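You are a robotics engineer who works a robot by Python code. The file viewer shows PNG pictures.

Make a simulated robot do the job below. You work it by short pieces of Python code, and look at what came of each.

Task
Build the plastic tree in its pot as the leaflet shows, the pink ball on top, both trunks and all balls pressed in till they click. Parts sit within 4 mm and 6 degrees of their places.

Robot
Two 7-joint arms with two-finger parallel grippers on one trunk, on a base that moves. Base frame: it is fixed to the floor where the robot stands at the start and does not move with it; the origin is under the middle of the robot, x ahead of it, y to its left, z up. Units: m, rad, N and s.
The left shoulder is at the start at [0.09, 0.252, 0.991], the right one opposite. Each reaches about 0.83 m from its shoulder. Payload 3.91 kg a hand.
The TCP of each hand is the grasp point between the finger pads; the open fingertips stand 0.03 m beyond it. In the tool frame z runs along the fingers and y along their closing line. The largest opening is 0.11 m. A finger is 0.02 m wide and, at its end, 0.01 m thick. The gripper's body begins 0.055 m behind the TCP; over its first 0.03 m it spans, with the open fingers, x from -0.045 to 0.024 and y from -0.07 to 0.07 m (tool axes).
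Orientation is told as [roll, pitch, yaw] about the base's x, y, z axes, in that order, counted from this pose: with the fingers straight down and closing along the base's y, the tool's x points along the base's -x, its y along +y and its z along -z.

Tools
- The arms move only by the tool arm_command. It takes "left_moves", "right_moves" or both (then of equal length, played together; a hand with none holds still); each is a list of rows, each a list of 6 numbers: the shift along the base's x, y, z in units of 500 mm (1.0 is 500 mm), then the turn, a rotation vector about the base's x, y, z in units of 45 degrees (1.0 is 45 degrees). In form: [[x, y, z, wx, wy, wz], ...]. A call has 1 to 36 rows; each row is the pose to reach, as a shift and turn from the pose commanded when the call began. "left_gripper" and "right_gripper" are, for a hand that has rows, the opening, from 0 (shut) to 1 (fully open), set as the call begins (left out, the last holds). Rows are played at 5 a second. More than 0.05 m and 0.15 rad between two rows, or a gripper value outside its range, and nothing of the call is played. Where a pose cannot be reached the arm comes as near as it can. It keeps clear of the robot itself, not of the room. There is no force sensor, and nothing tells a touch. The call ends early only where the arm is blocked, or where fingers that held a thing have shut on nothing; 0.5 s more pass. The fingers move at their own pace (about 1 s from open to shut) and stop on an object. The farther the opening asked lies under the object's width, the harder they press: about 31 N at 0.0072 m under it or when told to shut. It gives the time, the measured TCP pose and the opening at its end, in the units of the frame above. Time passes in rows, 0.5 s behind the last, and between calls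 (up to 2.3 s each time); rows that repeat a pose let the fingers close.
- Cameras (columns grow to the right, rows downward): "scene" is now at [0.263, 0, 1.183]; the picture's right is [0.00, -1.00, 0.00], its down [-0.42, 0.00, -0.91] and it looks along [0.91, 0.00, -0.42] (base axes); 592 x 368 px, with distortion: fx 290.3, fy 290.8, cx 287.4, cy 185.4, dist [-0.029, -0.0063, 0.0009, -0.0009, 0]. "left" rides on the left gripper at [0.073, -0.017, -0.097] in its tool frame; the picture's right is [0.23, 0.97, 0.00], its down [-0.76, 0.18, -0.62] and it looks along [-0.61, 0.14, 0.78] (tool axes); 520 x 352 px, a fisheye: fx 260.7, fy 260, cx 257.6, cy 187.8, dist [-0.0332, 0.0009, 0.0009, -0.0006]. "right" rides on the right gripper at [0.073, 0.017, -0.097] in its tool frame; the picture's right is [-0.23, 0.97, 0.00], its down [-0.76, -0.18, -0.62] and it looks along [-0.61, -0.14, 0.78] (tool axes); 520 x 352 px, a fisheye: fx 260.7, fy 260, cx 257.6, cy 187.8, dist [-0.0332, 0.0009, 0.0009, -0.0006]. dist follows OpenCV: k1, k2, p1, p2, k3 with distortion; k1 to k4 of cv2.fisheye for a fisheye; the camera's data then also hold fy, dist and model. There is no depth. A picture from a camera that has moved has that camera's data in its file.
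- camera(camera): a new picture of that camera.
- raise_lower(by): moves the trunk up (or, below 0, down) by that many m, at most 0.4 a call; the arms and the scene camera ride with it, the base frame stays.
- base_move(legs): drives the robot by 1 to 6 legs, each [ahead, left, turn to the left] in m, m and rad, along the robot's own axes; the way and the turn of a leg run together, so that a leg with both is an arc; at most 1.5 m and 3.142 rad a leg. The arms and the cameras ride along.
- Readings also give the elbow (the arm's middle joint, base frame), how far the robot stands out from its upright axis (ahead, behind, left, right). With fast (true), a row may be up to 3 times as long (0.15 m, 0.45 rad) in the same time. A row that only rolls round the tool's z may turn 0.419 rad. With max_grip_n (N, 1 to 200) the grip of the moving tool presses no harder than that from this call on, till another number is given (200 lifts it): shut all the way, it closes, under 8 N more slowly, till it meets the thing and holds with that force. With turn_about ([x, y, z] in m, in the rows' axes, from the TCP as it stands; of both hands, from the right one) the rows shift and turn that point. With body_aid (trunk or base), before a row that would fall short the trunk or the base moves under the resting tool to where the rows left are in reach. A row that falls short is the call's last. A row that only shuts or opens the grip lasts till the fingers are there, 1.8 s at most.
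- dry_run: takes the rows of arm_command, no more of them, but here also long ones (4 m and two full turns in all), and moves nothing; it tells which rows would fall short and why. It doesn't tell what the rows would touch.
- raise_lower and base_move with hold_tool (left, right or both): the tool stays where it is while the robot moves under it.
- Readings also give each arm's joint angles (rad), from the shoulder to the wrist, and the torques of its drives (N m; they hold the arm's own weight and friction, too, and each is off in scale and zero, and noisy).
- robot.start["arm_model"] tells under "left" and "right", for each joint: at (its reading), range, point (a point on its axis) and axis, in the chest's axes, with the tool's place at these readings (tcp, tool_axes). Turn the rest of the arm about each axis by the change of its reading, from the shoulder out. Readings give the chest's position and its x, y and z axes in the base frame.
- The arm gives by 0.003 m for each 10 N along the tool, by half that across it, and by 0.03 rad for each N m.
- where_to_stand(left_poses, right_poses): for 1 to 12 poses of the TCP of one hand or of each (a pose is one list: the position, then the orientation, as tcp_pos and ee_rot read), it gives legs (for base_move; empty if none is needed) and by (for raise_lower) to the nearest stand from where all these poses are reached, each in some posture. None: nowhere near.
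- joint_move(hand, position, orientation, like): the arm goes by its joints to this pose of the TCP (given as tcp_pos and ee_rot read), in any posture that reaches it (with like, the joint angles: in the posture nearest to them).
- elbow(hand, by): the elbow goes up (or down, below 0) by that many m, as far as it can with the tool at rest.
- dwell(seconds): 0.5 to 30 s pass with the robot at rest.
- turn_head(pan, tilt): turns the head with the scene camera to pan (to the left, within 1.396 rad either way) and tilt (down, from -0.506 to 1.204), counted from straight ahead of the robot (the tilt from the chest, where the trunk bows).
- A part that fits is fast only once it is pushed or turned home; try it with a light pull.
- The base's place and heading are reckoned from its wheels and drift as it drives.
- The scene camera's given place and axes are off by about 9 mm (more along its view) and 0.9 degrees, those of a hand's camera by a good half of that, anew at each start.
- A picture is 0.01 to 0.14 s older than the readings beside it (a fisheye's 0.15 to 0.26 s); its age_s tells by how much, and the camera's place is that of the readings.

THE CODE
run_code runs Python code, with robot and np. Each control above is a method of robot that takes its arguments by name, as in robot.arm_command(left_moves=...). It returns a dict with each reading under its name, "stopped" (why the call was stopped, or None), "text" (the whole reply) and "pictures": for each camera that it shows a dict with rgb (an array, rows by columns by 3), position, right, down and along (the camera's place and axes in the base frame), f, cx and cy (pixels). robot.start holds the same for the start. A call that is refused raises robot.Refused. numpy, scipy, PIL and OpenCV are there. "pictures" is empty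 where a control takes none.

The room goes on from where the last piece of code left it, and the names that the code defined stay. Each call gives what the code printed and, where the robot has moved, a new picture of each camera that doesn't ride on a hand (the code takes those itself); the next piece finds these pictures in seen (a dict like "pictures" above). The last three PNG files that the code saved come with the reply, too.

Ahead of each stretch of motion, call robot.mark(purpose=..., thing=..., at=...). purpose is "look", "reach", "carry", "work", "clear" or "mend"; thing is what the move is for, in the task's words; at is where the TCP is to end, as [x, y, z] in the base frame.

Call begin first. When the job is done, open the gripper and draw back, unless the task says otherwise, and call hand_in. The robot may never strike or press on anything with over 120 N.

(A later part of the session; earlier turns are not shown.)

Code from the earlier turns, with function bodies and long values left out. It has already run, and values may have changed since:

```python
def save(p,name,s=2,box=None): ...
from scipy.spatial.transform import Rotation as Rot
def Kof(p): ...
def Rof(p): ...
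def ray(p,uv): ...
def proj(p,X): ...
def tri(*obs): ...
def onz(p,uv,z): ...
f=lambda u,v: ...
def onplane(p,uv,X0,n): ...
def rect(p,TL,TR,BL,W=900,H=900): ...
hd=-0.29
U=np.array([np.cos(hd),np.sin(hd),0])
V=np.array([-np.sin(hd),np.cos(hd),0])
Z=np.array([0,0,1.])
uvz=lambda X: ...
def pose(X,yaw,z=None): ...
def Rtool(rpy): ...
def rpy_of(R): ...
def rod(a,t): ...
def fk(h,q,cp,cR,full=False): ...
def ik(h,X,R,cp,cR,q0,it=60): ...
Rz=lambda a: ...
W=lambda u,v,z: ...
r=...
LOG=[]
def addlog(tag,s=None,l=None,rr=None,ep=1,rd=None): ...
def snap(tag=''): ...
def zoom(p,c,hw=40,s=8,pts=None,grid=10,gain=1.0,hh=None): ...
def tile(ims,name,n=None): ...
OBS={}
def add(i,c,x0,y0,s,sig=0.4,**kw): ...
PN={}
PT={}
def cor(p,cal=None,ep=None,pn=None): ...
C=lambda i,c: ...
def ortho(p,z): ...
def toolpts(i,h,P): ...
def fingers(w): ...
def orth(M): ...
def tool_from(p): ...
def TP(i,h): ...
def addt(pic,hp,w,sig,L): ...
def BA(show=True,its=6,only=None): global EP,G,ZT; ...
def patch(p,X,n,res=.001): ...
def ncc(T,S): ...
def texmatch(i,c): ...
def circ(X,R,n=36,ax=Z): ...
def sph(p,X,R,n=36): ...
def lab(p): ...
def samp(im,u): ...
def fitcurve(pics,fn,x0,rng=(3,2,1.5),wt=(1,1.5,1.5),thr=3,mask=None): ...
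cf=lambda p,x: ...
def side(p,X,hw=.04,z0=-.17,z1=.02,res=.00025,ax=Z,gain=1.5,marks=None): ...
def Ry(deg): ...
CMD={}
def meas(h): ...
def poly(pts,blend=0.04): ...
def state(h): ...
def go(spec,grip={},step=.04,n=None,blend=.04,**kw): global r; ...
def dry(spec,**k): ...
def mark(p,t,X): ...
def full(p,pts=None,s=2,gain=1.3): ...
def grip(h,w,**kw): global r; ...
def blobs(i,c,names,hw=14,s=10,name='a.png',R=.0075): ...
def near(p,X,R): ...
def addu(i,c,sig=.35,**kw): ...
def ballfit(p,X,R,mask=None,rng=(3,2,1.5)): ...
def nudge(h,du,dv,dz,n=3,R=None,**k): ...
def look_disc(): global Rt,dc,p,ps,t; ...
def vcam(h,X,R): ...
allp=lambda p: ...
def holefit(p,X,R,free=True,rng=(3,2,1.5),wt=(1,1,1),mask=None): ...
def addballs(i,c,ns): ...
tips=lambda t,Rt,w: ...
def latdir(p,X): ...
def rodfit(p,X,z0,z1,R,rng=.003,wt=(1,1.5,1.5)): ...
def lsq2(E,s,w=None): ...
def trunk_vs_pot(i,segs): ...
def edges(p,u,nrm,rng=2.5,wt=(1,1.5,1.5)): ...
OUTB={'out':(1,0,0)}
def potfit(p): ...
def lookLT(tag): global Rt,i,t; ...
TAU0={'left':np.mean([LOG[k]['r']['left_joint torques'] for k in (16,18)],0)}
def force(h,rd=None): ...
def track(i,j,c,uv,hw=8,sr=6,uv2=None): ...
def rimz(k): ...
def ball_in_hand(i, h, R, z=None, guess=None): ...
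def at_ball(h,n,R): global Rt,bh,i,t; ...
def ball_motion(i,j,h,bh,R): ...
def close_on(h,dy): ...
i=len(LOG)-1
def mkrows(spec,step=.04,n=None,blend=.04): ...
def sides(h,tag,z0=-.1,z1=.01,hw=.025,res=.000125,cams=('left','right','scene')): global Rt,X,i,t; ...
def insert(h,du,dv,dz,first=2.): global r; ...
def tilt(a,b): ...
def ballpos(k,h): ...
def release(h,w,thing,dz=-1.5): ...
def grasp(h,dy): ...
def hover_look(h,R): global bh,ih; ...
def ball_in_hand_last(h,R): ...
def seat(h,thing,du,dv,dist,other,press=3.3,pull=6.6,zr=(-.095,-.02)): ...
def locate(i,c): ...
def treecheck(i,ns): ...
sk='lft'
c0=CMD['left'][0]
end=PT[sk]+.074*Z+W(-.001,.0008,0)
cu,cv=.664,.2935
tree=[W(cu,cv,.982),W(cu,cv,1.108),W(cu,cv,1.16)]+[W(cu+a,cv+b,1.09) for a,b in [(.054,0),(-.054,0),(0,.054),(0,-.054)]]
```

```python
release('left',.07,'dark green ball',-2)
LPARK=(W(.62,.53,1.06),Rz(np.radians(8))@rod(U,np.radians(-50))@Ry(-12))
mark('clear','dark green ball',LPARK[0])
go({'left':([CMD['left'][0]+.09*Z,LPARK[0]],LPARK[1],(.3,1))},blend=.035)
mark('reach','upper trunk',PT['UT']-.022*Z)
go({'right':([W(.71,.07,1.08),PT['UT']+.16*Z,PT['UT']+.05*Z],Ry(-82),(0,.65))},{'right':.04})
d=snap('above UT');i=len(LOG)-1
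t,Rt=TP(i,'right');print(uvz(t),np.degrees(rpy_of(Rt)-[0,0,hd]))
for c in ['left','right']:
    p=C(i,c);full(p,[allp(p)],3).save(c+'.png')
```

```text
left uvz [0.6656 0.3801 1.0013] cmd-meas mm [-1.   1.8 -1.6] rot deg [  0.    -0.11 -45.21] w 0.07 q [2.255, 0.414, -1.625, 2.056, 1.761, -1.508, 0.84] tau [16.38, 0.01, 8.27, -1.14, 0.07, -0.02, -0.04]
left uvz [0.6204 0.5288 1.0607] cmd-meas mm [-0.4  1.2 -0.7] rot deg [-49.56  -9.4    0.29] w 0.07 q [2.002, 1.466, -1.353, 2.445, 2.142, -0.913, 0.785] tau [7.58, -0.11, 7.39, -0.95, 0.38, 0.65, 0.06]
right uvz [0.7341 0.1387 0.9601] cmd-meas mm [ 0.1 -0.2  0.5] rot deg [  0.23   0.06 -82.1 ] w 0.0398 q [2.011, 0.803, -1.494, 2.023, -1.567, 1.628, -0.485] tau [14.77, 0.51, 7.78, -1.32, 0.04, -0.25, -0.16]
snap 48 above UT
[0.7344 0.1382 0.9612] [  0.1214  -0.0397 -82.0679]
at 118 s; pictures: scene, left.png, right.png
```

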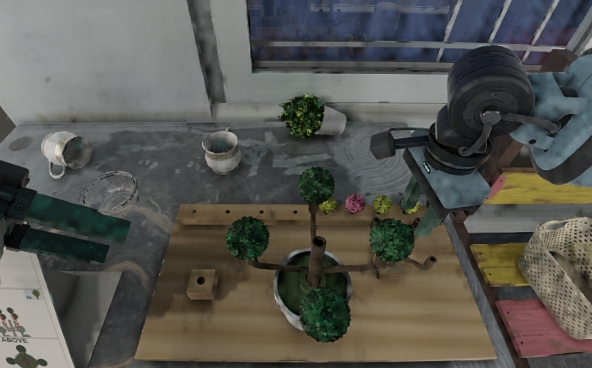

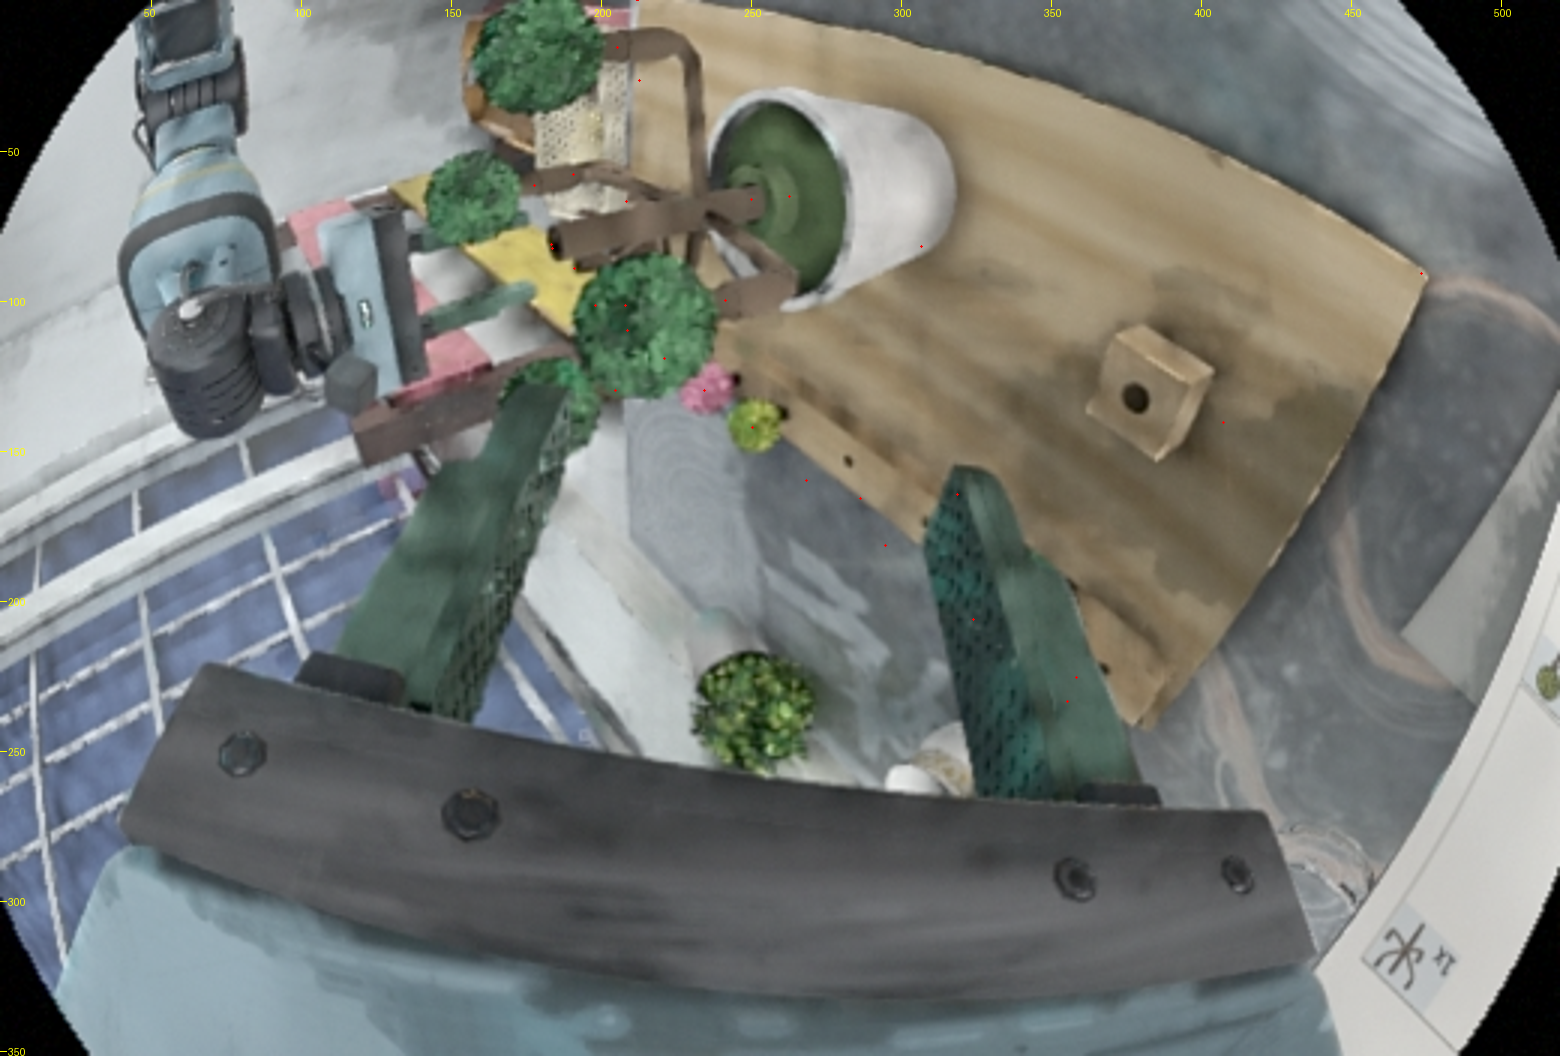

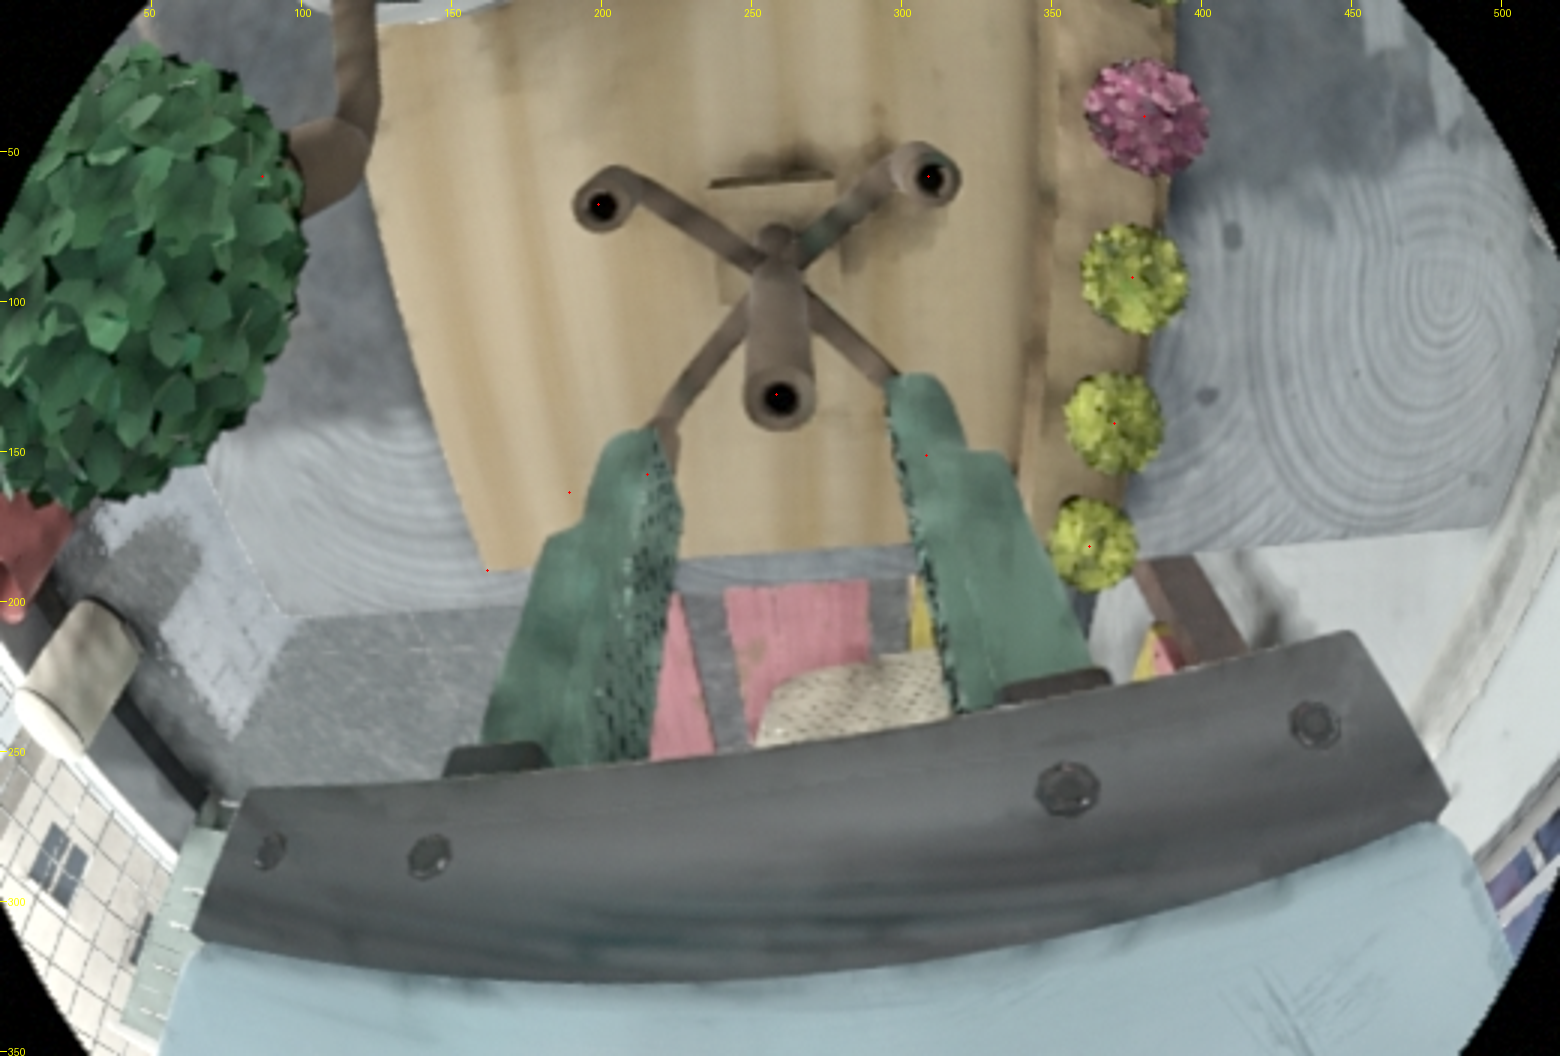

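```python
for n in ['UT','Ua','Ud']:
    p=C(i,'right');X,R,e=holefit(p,PT[n],.004,wt=OUTB);print(n,1000*uvz(X-PT[n]),R,e);OBS[(n,i,'right')]=(proj(p,X),.3)
addballs(i,'right',[5,6,7,8]);addballs(i,'left',[4]);add(i,'right',0,0,3,.6,FR=(487,572));add(i,'left',0,0,3,.6,FL=(1428,276))
addballs(i,'scene',[5,6]);print([texmatch(i,c) for c in ['scene','left','right']])
BA(False,only=['UT','Ua','Ub','Uc','Ud']+['b%d'%k for k in range(4,9)]);print({k:(v*1000).round(1) for k,v in PN.items() if k[0]==i})
t,Rt=TP(i,'right');print(uvz(t),'UT in tool',1000*Rt.T@(PT['UT']-t))
H,res=tri((C(i,'scene'),(383,145)),(C(i,'left'),(116.5,128)));print('housing',uvz(H),res)
DB={}
for n,(a,b) in dict(far=(1,0),lft=(0,1),near=(-1,0),rgt=(0,-1)).items():
    x,e=fitcurve([C(i,'scene')]+([C(i,'left')] if n!='far' else []),(lambda p,x:sph(p,x,.026,90)) if n!='far' else (lambda p,x:sph(p,np.r_[x[:2],.9903],.026,90)),W(cu+.088*a,cv+.088*b,.9903),rng=(5,3,2),wt={'out':(0,2,-.5)});DB[n]=x;print(n,uvz(x),e,np.linalg.norm((x-H)[:2]))
ang=lambda a,b:np.degrees(np.arctan2((a-b)@V,(a-b)@U))
print(ang(DB['far'],DB['near']),ang(DB['lft'],DB['rgt'])-90,uvz(sum(DB.values())/4),ang(PT['Ud'],PT['Ub']),ang(PT['Ua'],PT['Uc'])-90)
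print([uvz(potfit(C(i,c))[0]) for c in ['scene','left']])
```

```text
UT [ 0.863  -1.2602  0.    ] 0.0039677576637208835 0.2
Ua [ 0.8811 -0.9187  0.    ] 0.0036624767454717226 0.09
Ud [ 0.287  -0.5377  0.    ] 0.003435557998281077 0.12
b5 0.0201 0.33; b6 0.0189 0.32; b7 0.0189 0.28; b8 0.0187 0.2; 
b4 0.0191 0.19; 
b5 0.0202 0.1; b6 0.019 0.1; 
[63, 11, 14]
scene [-4.4  3.8 -3.2 -7.   4.1 -2.1] [0.6 0.8 0.8 1.  1.2 0.9]
left [ 4.  -2.8  1.2 -3.7 -4.1  1.9] [0.2 0.6 0.7 1.2 1.2 1.1]
right [-1.3  0.8  4.4 -1.   4.4 -6.7] [0.3 0.6 0.7 1.3 1.3 1.1]
ep [-0.0068 -0.002   0.0102] G [0.0096 0.001  0.0298] ZT [0.7507] 0.0008834247851904123
UT [0.7344 0.1381 0.9098] [0.4 0.5 0.9]
Ua [0.6962 0.1764 0.8749] [0.4 0.4 0.8]
Ub [0.6958 0.1003 0.8747] [0.4 0.5 0.8]
Uc [0.7722 0.1    0.8746] [0.7 0.6 1. ]
Ud [0.7721 0.1767 0.8749] [0.5 0.5 0.9]
b4 [0.8568 0.2483 0.8126] [0.6 0.5 0.9]
b5 [0.8568 0.1899 0.8134] [0.6 0.5 0.9]
b6 [0.8565 0.1317 0.8124] [0.6 0.5 0.9]
b7 [0.8562 0.0737 0.8127] [0.6 0.6 0.9]
b8 [0.8555 0.0156 0.8127] [0.7 0.9 1.1]
{(48, 'left'): array([-0.5,  0. ,  0.9, -2. , -0.6, -1.5]), (48, 'right'): array([-0.6, -0.8, -0.2, -1.2, -1.1,  1.5]), (48, 'scene'): array([ 0.2,  0.1,  0.1,  0.2,  0.2, -0.5])}
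[0.7338 0.1389 0.9609] UT in tool [-0.7928  0.3772 51.06  ]
housing [0.7422 0.2197 1.0728] [array([-0.1, -0.4]), array([ 0.1, -0.3])]
far [0.7508 0.2926 0.9903] 0.24 0.07333841615484475
lft [0.6658 0.3823 0.9879] 0.44 0.17958230753419507
near [0.5768 0.2951 0.9888] 0.36 0.18168759716465657
rgt [0.6635 0.2055 0.9882] 0.53 0.07996713494254039
-0.8462877292641249 -0.7684853089873087 [0.6642 0.2939 0.9888] 45.0257804544458 44.899685184550066
[array([0.6635, 0.294 , 0.8608]), array([0.664 , 0.2956, 0.8608])]
at 118 s; pictures: none, as the robot has not moved
```

```python
go({'right':([CMD['right'][0]+PT['UT']-.022*Z-t],None)},step=.025)
d=snap('at UT');i=len(LOG)-1;p=C(i,'right');t,Rt=TP(i,'right');print(uvz(t))
o={}
for n in ['UT','Ua','Ud']:
    X,R,e=holefit(p,PT[n],.0038,rng=(6,3,2),wt=OUTB);print(n,1000*Rt.T@(X-t-(PT[n]-PT['UT'])),R,e)
full(p,[allp(p),proj(p,tips(t,Rt,r['right_width']))],3).save('a.png')
```

```text
right uvz [0.7331 0.1372 0.8856] cmd-meas mm [1.7 0.5 1.9] rot deg [  0.17   0.06 -82.1 ] w 0.0398 q [1.876, 0.799, -1.559, 2.005, -1.721, 1.522, -0.496] tau [14.2, 1.15, 7.82, -0.08, -0.1, -0.26, -0.13]
snap 49 at UT
[0.7351 0.1382 0.8859]
UT [ -0.0201  -0.1942 -23.9963] 0.003467827079693346 0.18
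Ua [ -0.9598  -0.745  -23.9982] 0.005554579564014053 0.32
Ud [ -0.4868   0.9837 -23.9917] 0.003306821321563296 0.12
at 119 s; pictures: scene, a.png
```

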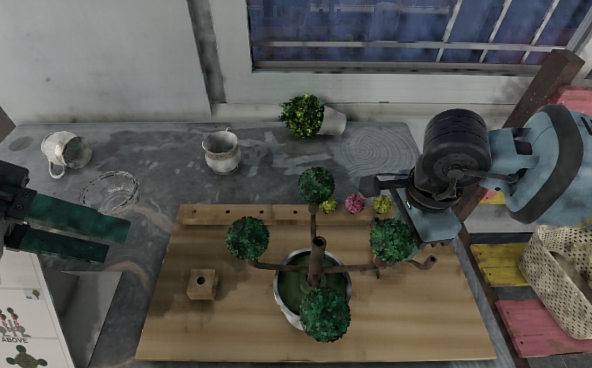

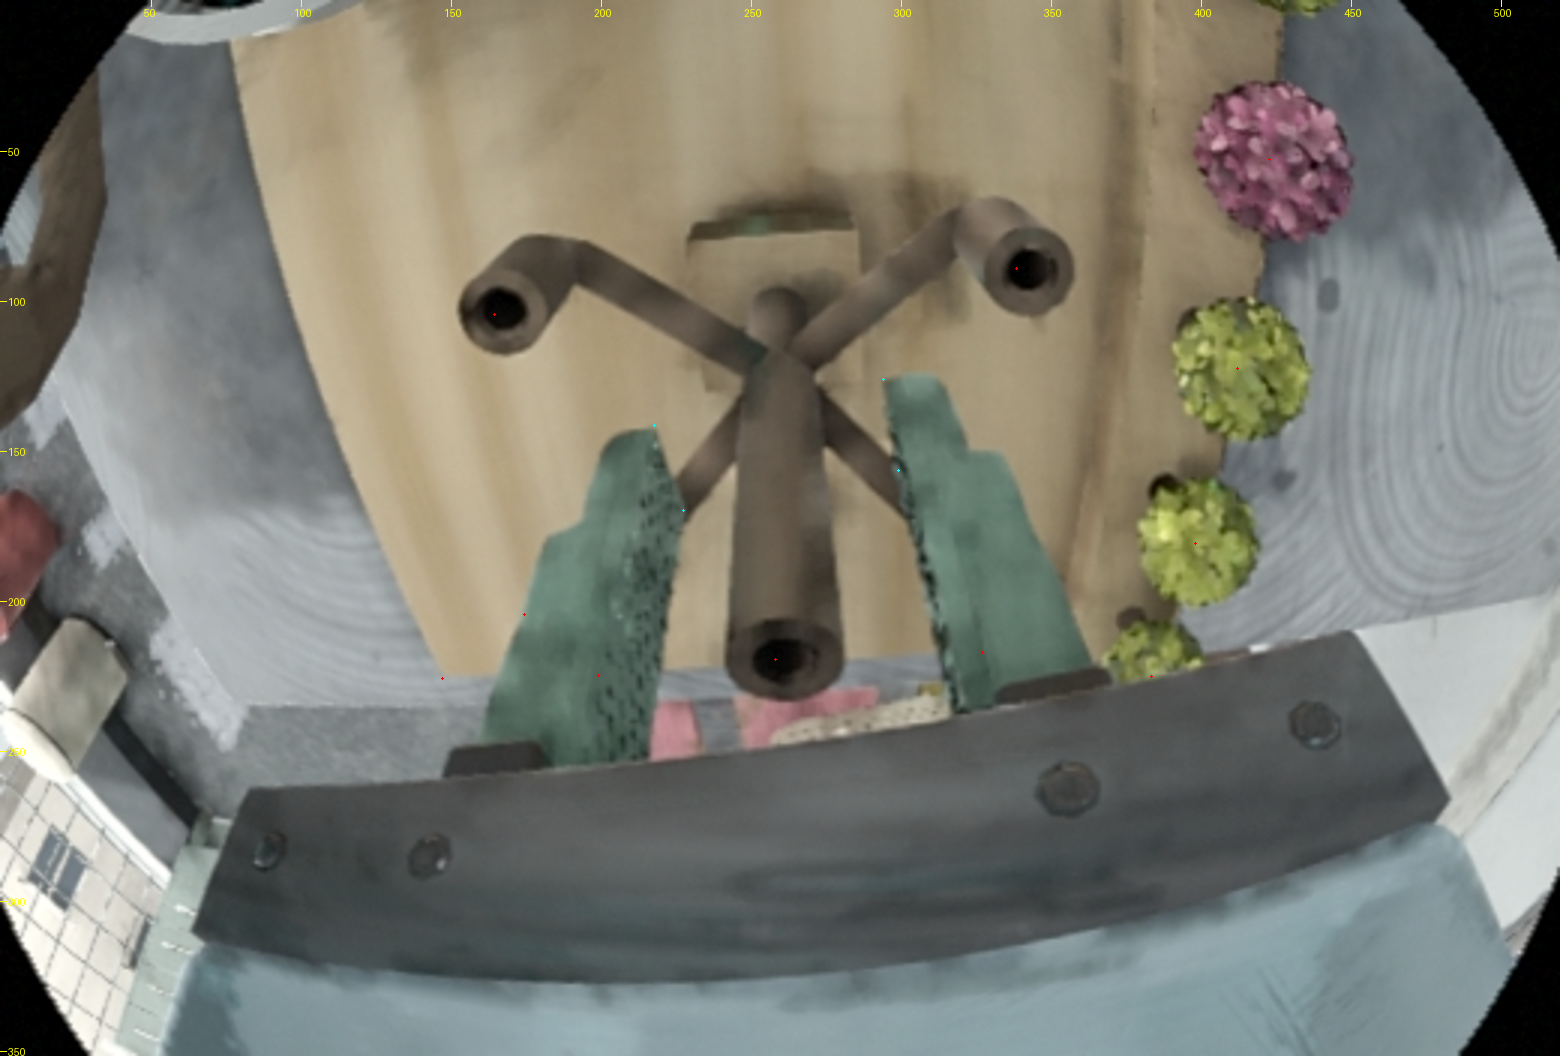

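```python
_mk2=mkrows
def mkrows(spec,step=.04,n=None,blend=.04):
    if n is not None or len(spec)>1: return _mk2(spec,step,n,blend)
    (h,sp),=spec.items();wp,R=sp[:2];span=sp[2] if len(sp)>2 else (0,1)
    P,s=poly([CMD[h][0]]+list(wp),blend);rv=np.zeros(3) if R is None else Rot.from_matrix(R@CMD[h][1].T).as_rotvec()
    e=np.linspace(0,1,600);a=np.clip((e-span[0])/(span[1]-span[0]),0,1)
    T=np.r_[0,np.cumsum(np.maximum(np.diff(e)*s[-1]/step,np.diff(a)*np.linalg.norm(rv)/.14))]
    ta,tb=2.5,3.5;N=int(np.ceil(max(T[-1]+(ta+tb)/2,ta+tb)));tt=np.linspace(0,N,N*50+1)
    v=np.minimum(np.minimum(tt/ta,1),.5-.5*np.cos(np.pi*np.clip((N-tt)/tb,0,1)));c=np.cumsum(v);c=c/c[-1]*T[-1]
    ee=np.interp(c[50::50],T,e);X=np.array([np.interp(ee*s[-1],s,P[:,k]) for k in range(3)]).T;aa=np.interp(ee,e,a)
    rows=np.c_[(X-CMD[h][0])/.5,aa[:,None]*rv/(np.pi/4)]
    return {h:np.vstack([rows[:-1],rows[-1]+.1*(rows[-2]-rows[-1]),rows[-1]])}
PT['top']=W(.6642,.2939,.9815)
c0=CMD['right'][0];end=PT['top']+.134*Z+W(.0005,.0003,0);dr=W(.004,-.012,0)
spec={'right':([c0+.04*Z,c0+dr+.09*Z,np.r_[(c0+dr)[:2],1.175],np.r_[end[:2],1.17],end],Ry(52.2),(.44,.97))}
o=dry(spec,blend=.05);print(o,len(mkrows(spec,blend=.05)['right']))
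if o.startswith('every'):
    grip('right',0,max_grip_n=200)
    mark('carry','upper trunk',end-.03*Z)
    go(spec,blend=.05)
    TAU0['right']=np.array(r['right_joint torques'])
    sk='top';bh=np.array([0,0,-.024])
    sides('right','UT hover',-.2,-.06,.03,.00015)
    full(C(i,'right')).save('a.png')
```

```text
every row is in reach 27
right uvz [0.733  0.137  0.8852] cmd-meas mm [1.7 0.6 2.3] rot deg [  0.17   0.06 -82.1 ] w 0.015 q [1.876, 0.799, -1.56, 2.005, -1.723, 1.52, -0.496] tau [14.92, 0.51, 7.98, -0.42, -0.04, -0.18, -0.16]
right uvz [0.6626 0.2944 1.1148] cmd-meas mm [ 2.1 -0.2  0.7] rot deg [-0.11  0.11 52.31] w 0.015 q [2.384, 0.353, -1.419, 1.909, -1.169, 1.712, -2.442] tau [14.31, 1.28, 7.31, -3.73, -0.11, -0.22, -0.13]
snap 50 UT hover
ball [0.6653 0.2946 1.14  ] socket-ball [  -1.1144   -0.6817 -158.4677]
left e [-0.92 -0.4 ]  right e [ 0.64 -0.77]  scene e [-0.21 -0.98]
at 126 s; pictures: scene, b.png, a.png
```

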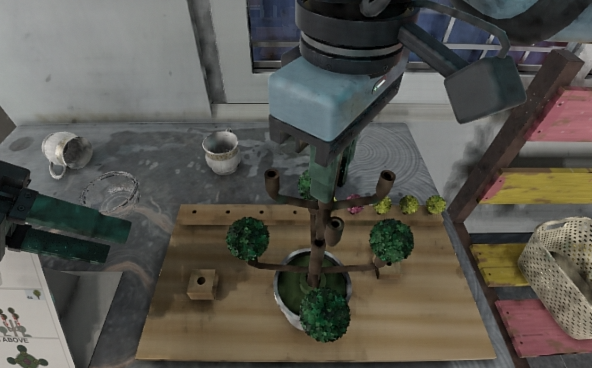

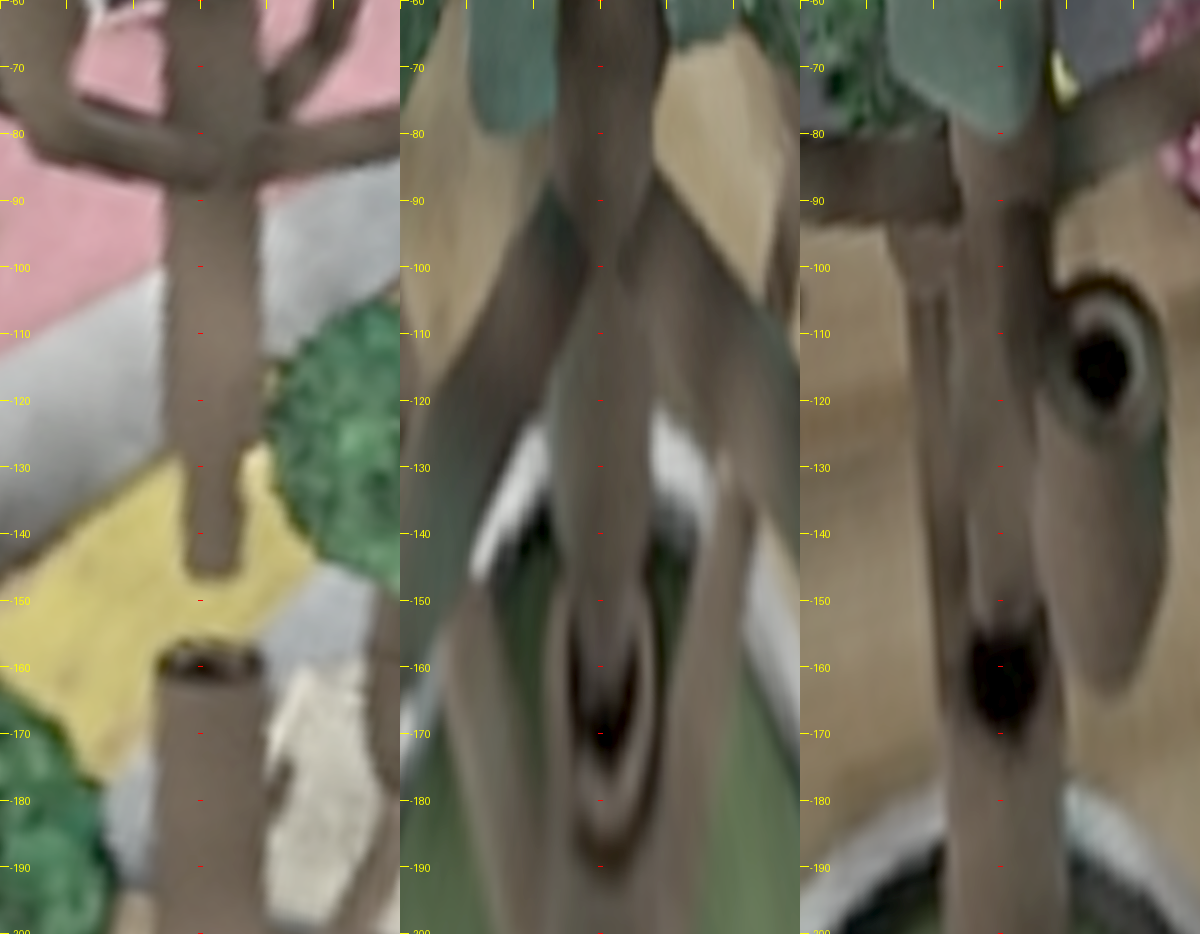

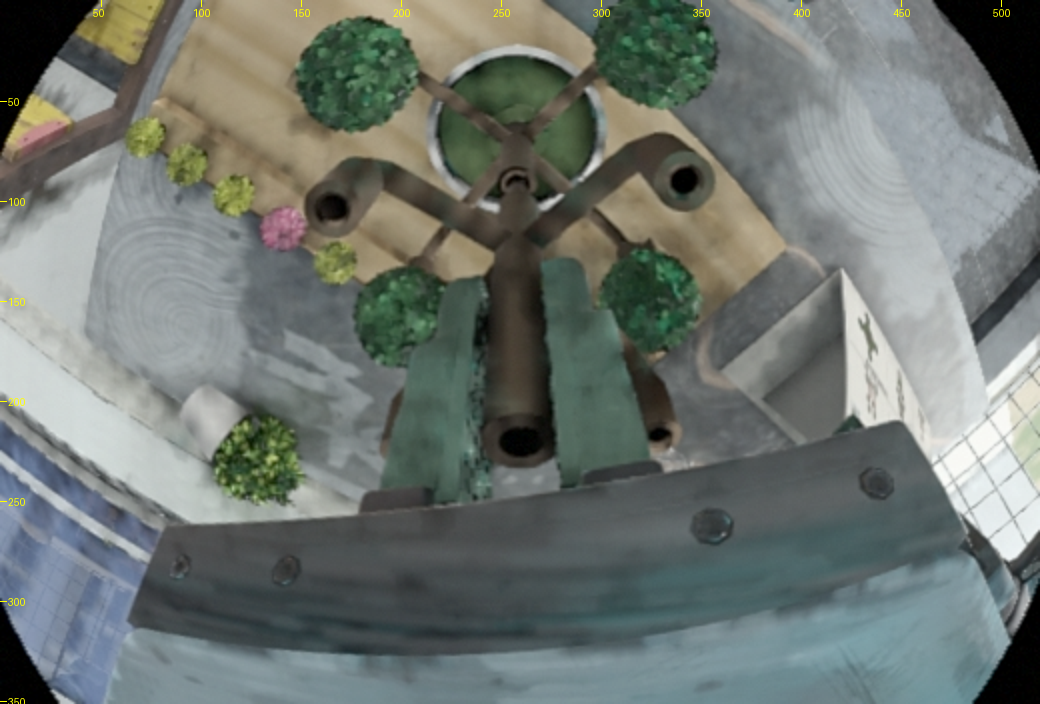

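```python
p=C(i,'right')
a=onz(p,(341.7,89.5),1.105);b=onz(p,(165.7,103),1.105)
B={n:fitcurve([p],lambda p,x:sph(p,np.r_[x[:2],.989],.026,90),DB[n][:2],rng=(6,3,2),wt={'out':(0,2,-.5)},mask=lambda p,u:u[:,1]>3)[0] for n in ['near','rgt']}
d1=ang(b,a);d2=ang(np.r_[B['rgt'],0],np.r_[B['near'],0]);print(d1,d2,np.linalg.norm(a-b))
if abs(d1-d2)<1.5: seat('right','upper trunk',.3,.05,32,'left',press=9,pull=11.5,zr=(-.16,-.08))
```

```text
-45.861856400570844 -45.53995217969929 0.07673185972251755
right uvz [0.6632 0.2943 1.0854] cmd-meas mm [ 1.8 -0.1  1.1] rot deg [-0.06  0.11 52.25] w 0.015 q [2.334, 0.36, -1.45, 1.953, -1.229, 1.674, -2.423] tau [15.44, 0.99, 7.99, -3.27, 0.04, -0.28, -0.13]
force on hand (u,v,z) [ 1.  -0.3 -2.4]
snap 51 in
went down 29.4
right uvz [0.6626 0.2934 1.0821] cmd-meas mm [ 2.4  0.8 -7.6] rot deg [-0.06  0.11 52.25] w 0.015 q [2.325, 0.363, -1.452, 1.955, -1.237, 1.67, -2.424] tau [7.31, -0.92, 1.62, -1.19, 0.1, -0.58, -0.19]
force on hand (u,v,z) [ 1.4 -1.9 20.5]
snap 52 press
right uvz [0.6629 0.2931 1.0822] cmd-meas mm [2.1 1.2 3.8] rot deg [ 0.   -0.06 52.37] w 0.015 q [2.325, 0.365, -1.447, 1.958, -1.236, 1.672, -2.423] tau [16.0, 0.77, 8.88, -3.94, -0.03, 0.37, -0.15]
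force on hand (u,v,z) [ 0.7  2.5 -5.6]
snap 53 pull
at 130 s; pictures: scene, b.png
```

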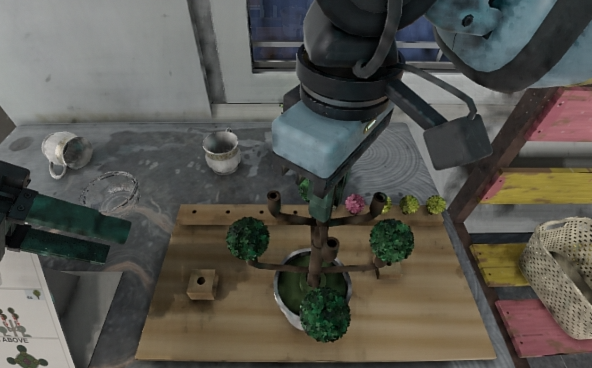

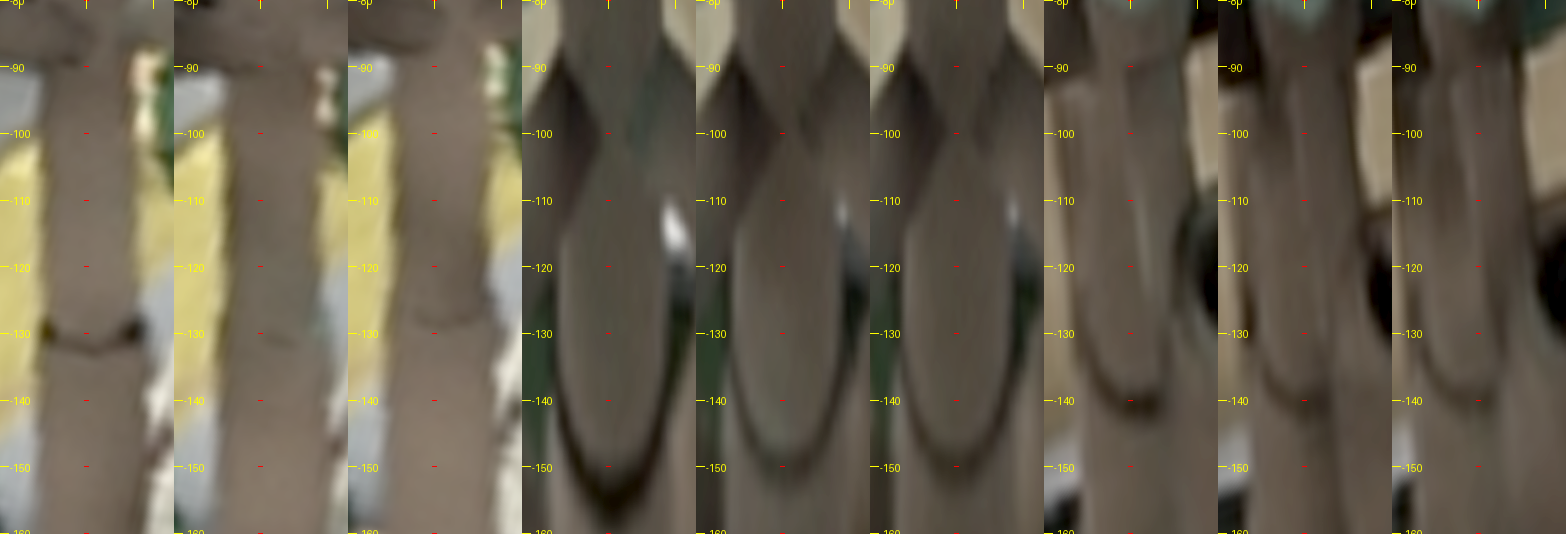

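```python
cu,cv=.6642,.2939
US={n:W(cu,cv,1.0715)+Rz(np.radians(-1))@W(.0542*a,.0542*b,0) for n,(a,b) in dict(ufar=(1,0),ulft=(0,1),unear=(-1,0),urgt=(0,-1)).items()};US['utop']=W(cu,cv,1.1065)
PT.update(US)
OBST={n:(W(cu+.088*a,cv+.088*b,.989),.027) for n,(a,b) in dict(far=(1,0),lft=(0,1),near=(-1,0),rgt=(0,-1)).items()}
for n,X in US.items(): OBST[n]=(X-.008*Z,.011);OBST[n+'2']=(X-.03*Z,.011)
def segd(a,b,c): s=np.clip((c-a)@(b-a)/((b-a)@(b-a)),0,1);return np.linalg.norm(a+s*(b-a)-c)
def clear(spec,w=.054,held=0,**k):
    (h,rows),=mkrows(spec,**k).items();q=np.array(r[h+'_joint angles']);cp=np.array(r['chest position']);cR=np.array(r['chest axes']).T;best={}
    rows=np.vstack([np.zeros(6),rows]);rows=np.array([a+(b-a)*s for a,b in zip(rows[:-1],rows[1:]) for s in(.5,1)])
    for j,l in enumerate(rows):
        X=CMD[h][0]+l[:3]*.5;R=Rot.from_rotvec(l[3:]*np.pi/4).as_matrix()@CMD[h][1]
        q,e,mg=ik(h,X,R,cp,cR,q,it=8);pts=fk(h,q,cp,cR,True)[2]
        for n,(c,rad) in OBST.items():
            ct=R.T@(c-X);box=lambda lo,hi:np.linalg.norm(ct-np.clip(ct,lo,hi))
            ds={'fore':segd(pts[3],pts[5],c)-.06,'body':box([-.045,-.07,-.14],[.03,.07,-.055]),'cam':np.linalg.norm(ct-[.083,.018 if h=='right' else -.018,-.11])-.028,'fing':min(box([-.01,w/2,-.055],[.01,w/2+.014,.03]),box([-.01,-w/2-.014,-.055],[.01,-w/2,.03]))}
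            if held: ds['held']=min(np.linalg.norm(ct-[0,0,.009])-.02,box([-.004,-.004,0],[.004,.004,held]))
            for k_,v in ds.items():
                if v-rad<best.get(k_,(9,))[0]: best[k_]=(round(float(v-rad),3),n,j//2)
    return best,q.round(2)
c0=CMD['right'][0]
for n in ['b4','b6','b7','b8','b5']:
    tg=PT[n]+.009*Z
    for y in [50,45,40,35,30,20,10]:
        spec={'right':([c0+.085*Z,np.r_[tg[:2],1.15],tg],Ry(y),(.12,.5))}
        if dry(spec).startswith('every'): print(n,y,clear(spec));break
```

```text
b4 45 ({'fore': (0.027, 'far', 17), 'body': (0.011, 'far', 13), 'cam': (0.043, 'far', 14), 'fing': (0.011, 'ufar', 0)}, array([ 1.88,  0.29, -1.71,  1.26, -1.66,  1.35, -2.93]))
b6 40 ({'fore': (0.104, 'rgt', 18), 'body': (0.036, 'utop', 0), 'cam': (0.093, 'utop', 0), 'fing': (0.011, 'ufar', 0)}, array([ 1.86,  0.57, -1.67,  1.41, -1.69,  1.35, -2.98]))
b7 35 ({'fore': (0.109, 'utop', 0), 'body': (0.036, 'utop', 0), 'cam': (0.093, 'utop', 0), 'fing': (0.011, 'ufar', 0)}, array([ 1.85,  0.69, -1.66,  1.42, -1.69,  1.35, -3.  ]))
b8 20 ({'fore': (0.108, 'utop', 0), 'body': (0.035, 'utop', 0), 'cam': (0.093, 'utop', 0), 'fing': (0.011, 'ufar', 0)}, array([ 1.86,  0.79, -1.68,  1.41, -1.66,  1.32, -2.85]))
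b5 45 ({'fore': (0.062, 'far', 18), 'body': (0.035, 'utop', 0), 'cam': (0.081, 'rgt', 15), 'fing': (0.011, 'ufar', 0)}, array([ 1.86,  0.44, -1.68,  1.35, -1.69,  1.36, -2.99]))
at 130 s; pictures: scene
```

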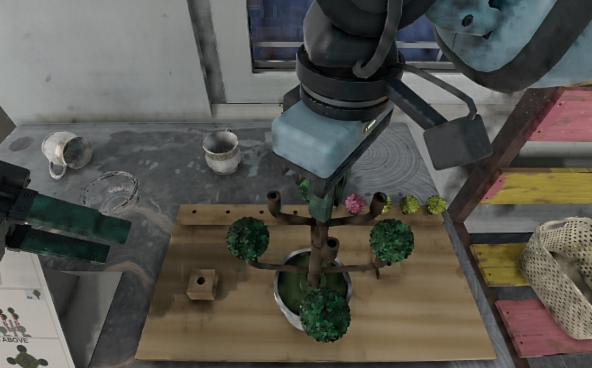

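```python
release('right',.054,'upper trunk',-3)
cur='b4';tg=PT[cur]+.0095*Z+W(0,0,0);c0=CMD['right'][0]
spec={'right':([c0+.085*Z,np.r_[(tg+.025*U)[:2],1.15],np.r_[(tg+.02*U)[:2],.96],np.r_[tg[:2],.89],tg],Ry(42),(.12,.5))}
print(dry(spec,blend=.03,step=.035),clear(spec,blend=.03,step=.035))
mark('reach','light green ball',tg)
go(spec,blend=.03,step=.035)
at_ball('right',cur,.019)
```

```text
right uvz [0.6633 0.2937 1.0828] cmd-meas mm [1.7 0.5 0.2] rot deg [ 0.    0.06 52.14] w 0.054 q [2.321, 0.365, -1.447, 1.962, -1.237, 1.672, -2.419] tau [14.73, 0.14, 7.63, -3.61, -0.02, -0.09, -0.18]
every row is in reach ({'fore': (0.027, 'far', 20), 'body': (0.011, 'far', 17), 'cam': (0.039, 'far', 17), 'fing': (0.011, 'ufar', 0)}, array([ 1.88,  0.29, -1.7 ,  1.26, -1.67,  1.35, -2.88]))
right uvz [0.8543 0.246  0.8215] cmd-meas mm [2.4 2.3 0.6] rot deg [ 0.11  0.11 42.11] w 0.054 q [1.883, 0.293, -1.716, 1.272, -1.658, 1.349, -2.873] tau [19.09, 0.29, 7.46, -0.92, -0.15, -0.22, -0.23]
snap 54 at b4
(array([0.0006, 0.    , 0.008 ]), 0.019, np.float64(0.73))
ball in tool mm [-1.3747 -0.4419 10.9267] 0.01957597278413649 0.75 by readings [-2.6105  0.4036 10.9261]
at 135 s; pictures: scene, a.png
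```

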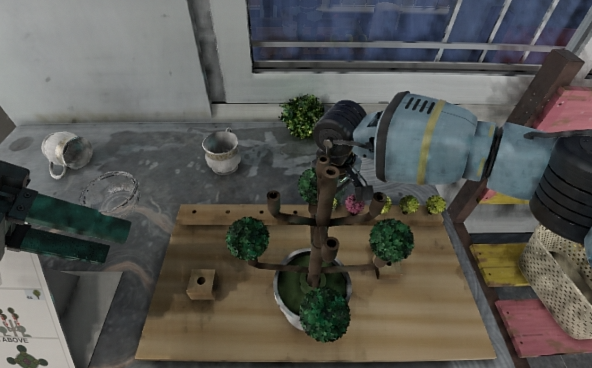

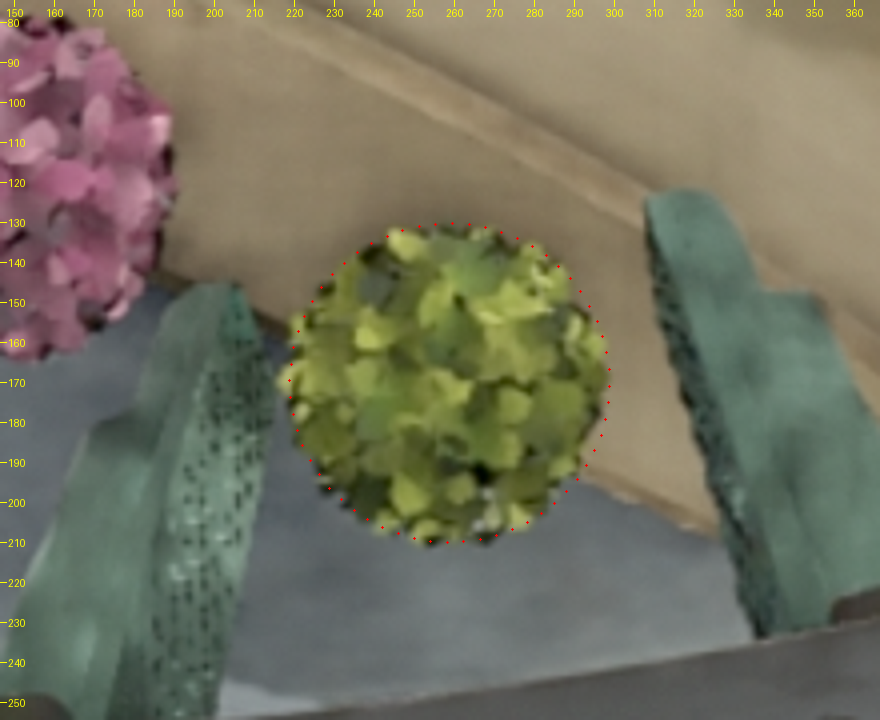

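```python
i0=i;bh0=np.array([-.0011,-.0004,.0105]);RB=W(.002,.0008,.0008)
grasp('right',0)
sk='ufar'
mark('carry','light green ball',PT[sk]+.04*Z)
c0=CMD['right'][0];end=PT[sk]+.067*Z+W(.0005,0,0)-CMD['right'][1]@[bh0[0],0,0]
spec={'right':([c0+.045*Z,c0+.11*Z+.022*U,np.r_[(c0+.015*U)[:2],1.17],np.r_[end[:2],1.17],end],None)}
print(clear(spec,.038,.06,blend=.05))
go(spec,blend=.05)
_sides=sides
def sides(h,tag): _sides(h,tag,-.08,.005,.022,.0001)
hover_look('right',.0195)
```

```text
right uvz [0.8544 0.2457 0.8212] cmd-meas mm [2.4 2.6 0.9] rot deg [ 0.    0.11 42.11] w 0.0365 q [1.883, 0.293, -1.716, 1.272, -1.658, 1.349, -2.875] tau [19.81, -0.17, 7.64, -0.94, -0.01, -0.13, -0.17]
({'fore': (0.028, 'far', 0), 'body': (0.011, 'far', 1), 'cam': (0.04, 'far', 2), 'fing': (0.02, 'utop', 16), 'held': (0.004, 'ufar', 16)}, array([ 2.39,  0.32, -1.42,  1.69, -1.2 ,  1.78, -2.44]))
right uvz [0.7158 0.293  1.1388] cmd-meas mm [ 2.3 -0.8 -0.3] rot deg [ 0.    0.11 42.11] w 0.0365 q [2.447, 0.332, -1.487, 1.693, -1.154, 1.73, -2.461] tau [15.67, 1.36, 7.56, -3.85, -0.04, -0.18, -0.14]
snap 55 tmp
ball moved in hand mm [ 0.53  1.59 -2.87] deg [ 0.41  2.5  -0.06] res 1.07
snap 55 tmp
silhouette [-3.1577  0.9759 10.5   ] 0.019891625840966456
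bh [-0.572   1.1852  7.6288]
snap 55 hover ufar
ball [0.7173 0.2936 1.1316] socket-ball [  1.0739  -0.6903 -60.1098]
left e [-0.85 -0.52]  right e [ 0.52 -0.86]  scene e [-0.17 -0.99]
at 139 s; pictures: scene, b.png
```

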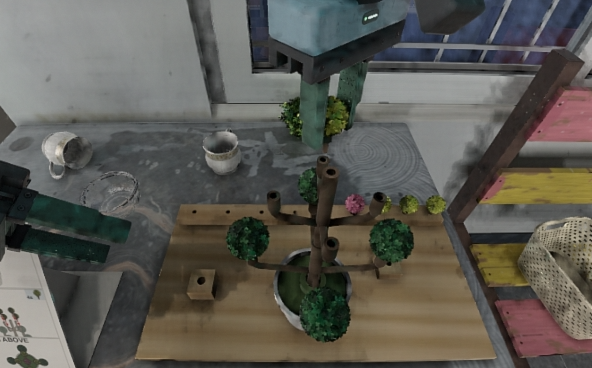

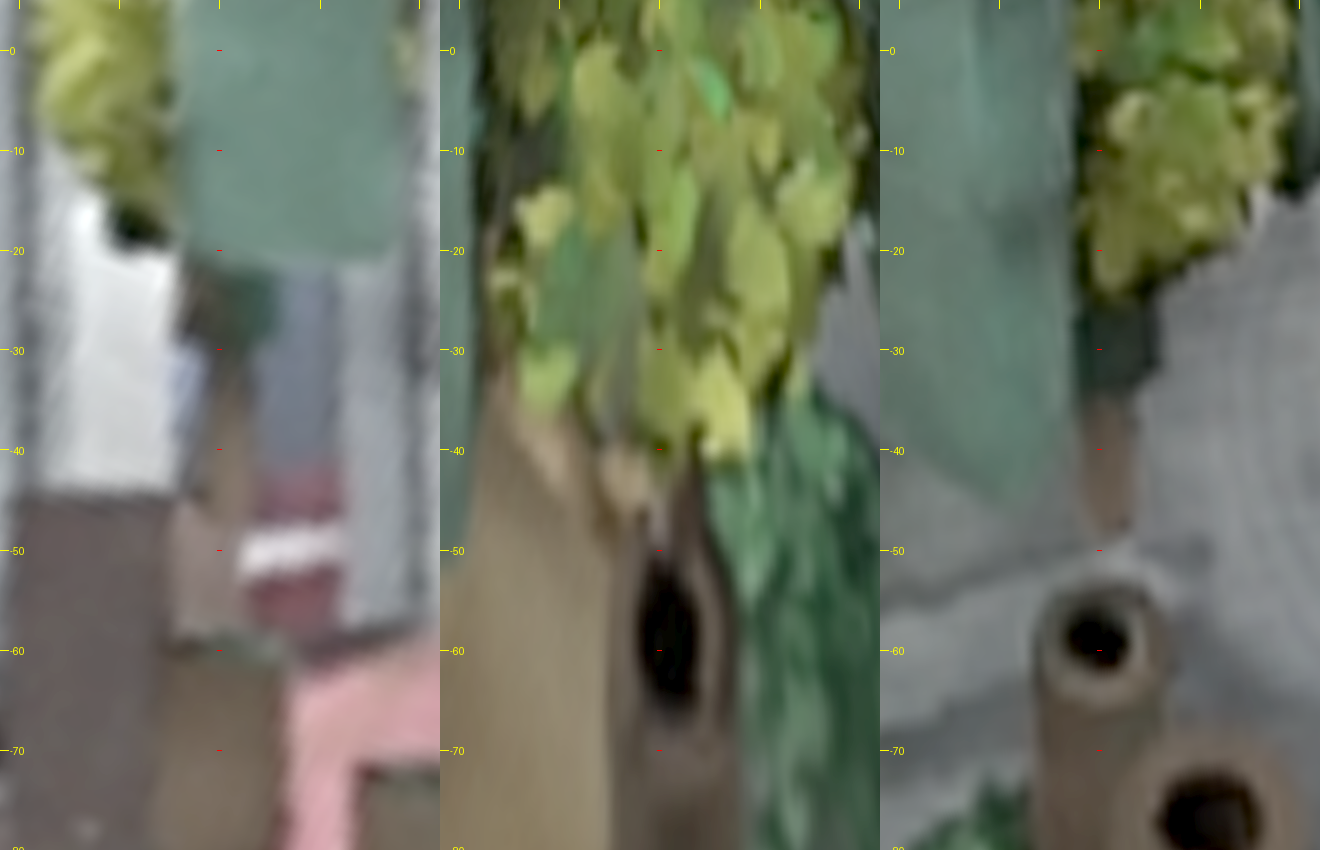

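```python
ZR=(-.075,-.012)
seat('right','light green ball',.35,.65,29.5,'left',press=3.3,pull=5.3,zr=ZR)
```

```text
right uvz [0.7168 0.2925 1.1112] cmd-meas mm [1.6 0.4 0.8] rot deg [ 0.    0.11 42.11] w 0.0365 q [2.417, 0.344, -1.525, 1.74, -1.187, 1.677, -2.447] tau [15.04, 1.36, 7.2, -3.34, -0.14, -0.1, -0.14]
force on hand (u,v,z) [-0.2  0.4  1.5]
snap 56 in
went down 27.6
right uvz [0.716  0.2929 1.1095] cmd-meas mm [ 2.5  0.  -3.8] rot deg [ 0.23 -0.11 42.06] w 0.0365 q [2.412, 0.347, -1.524, 1.744, -1.189, 1.674, -2.449] tau [10.85, -0.48, 3.3, -1.94, 0.1, 0.36, -0.18]
force on hand (u,v,z) [ 1.5  2.1 13.2]
snap 57 press
right uvz [0.716  0.2931 1.1095] cmd-meas mm [ 2.4 -0.2  1.5] rot deg [ 0.23  0.   42.06] w 0.0365 q [2.412, 0.346, -1.522, 1.742, -1.189, 1.677, -2.447] tau [16.42, 0.63, 7.55, -3.52, -0.19, 0.19, -0.1]
force on hand (u,v,z) [-0.   1.5 -0.7]
snap 58 pull
at 143 s; pictures: scene, b.png
```

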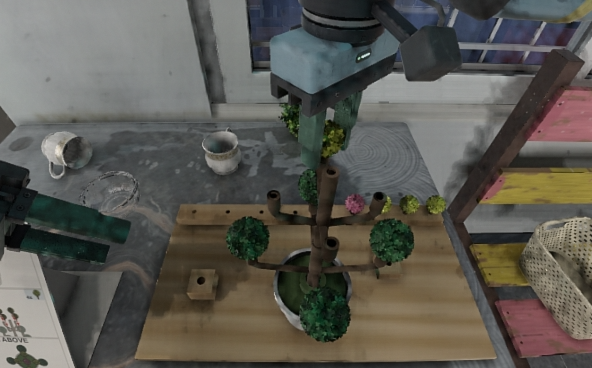

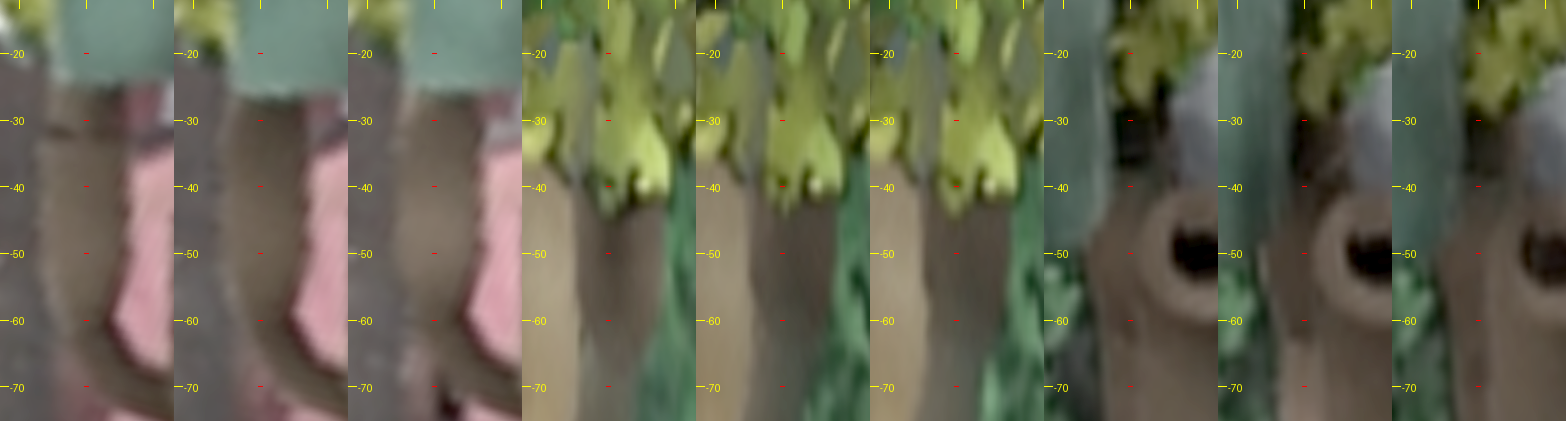

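```python
nudge('right',0,0,1.8,n=2);force('right');snap('pull2');k=len(LOG)-1
tile([side(C(j,c),ballpos(j,'right'),.013,*ZR,res=.00015) for c in ['left','right'] for j in range(k-3,k+1)],'b.png')
```

```text
right uvz [0.7159 0.2927 1.1096] cmd-meas mm [2.5 0.1 3.2] rot deg [ 0.23  0.   42.06] w 0.0365 q [2.412, 0.347, -1.522, 1.744, -1.187, 1.677, -2.445] tau [16.87, 1.11, 8.25, -4.15, -0.16, 0.31, -0.22]
force on hand (u,v,z) [ 0.   2.1 -2.9]
snap 59 pull2
at 144 s; pictures: scene, b.png
```

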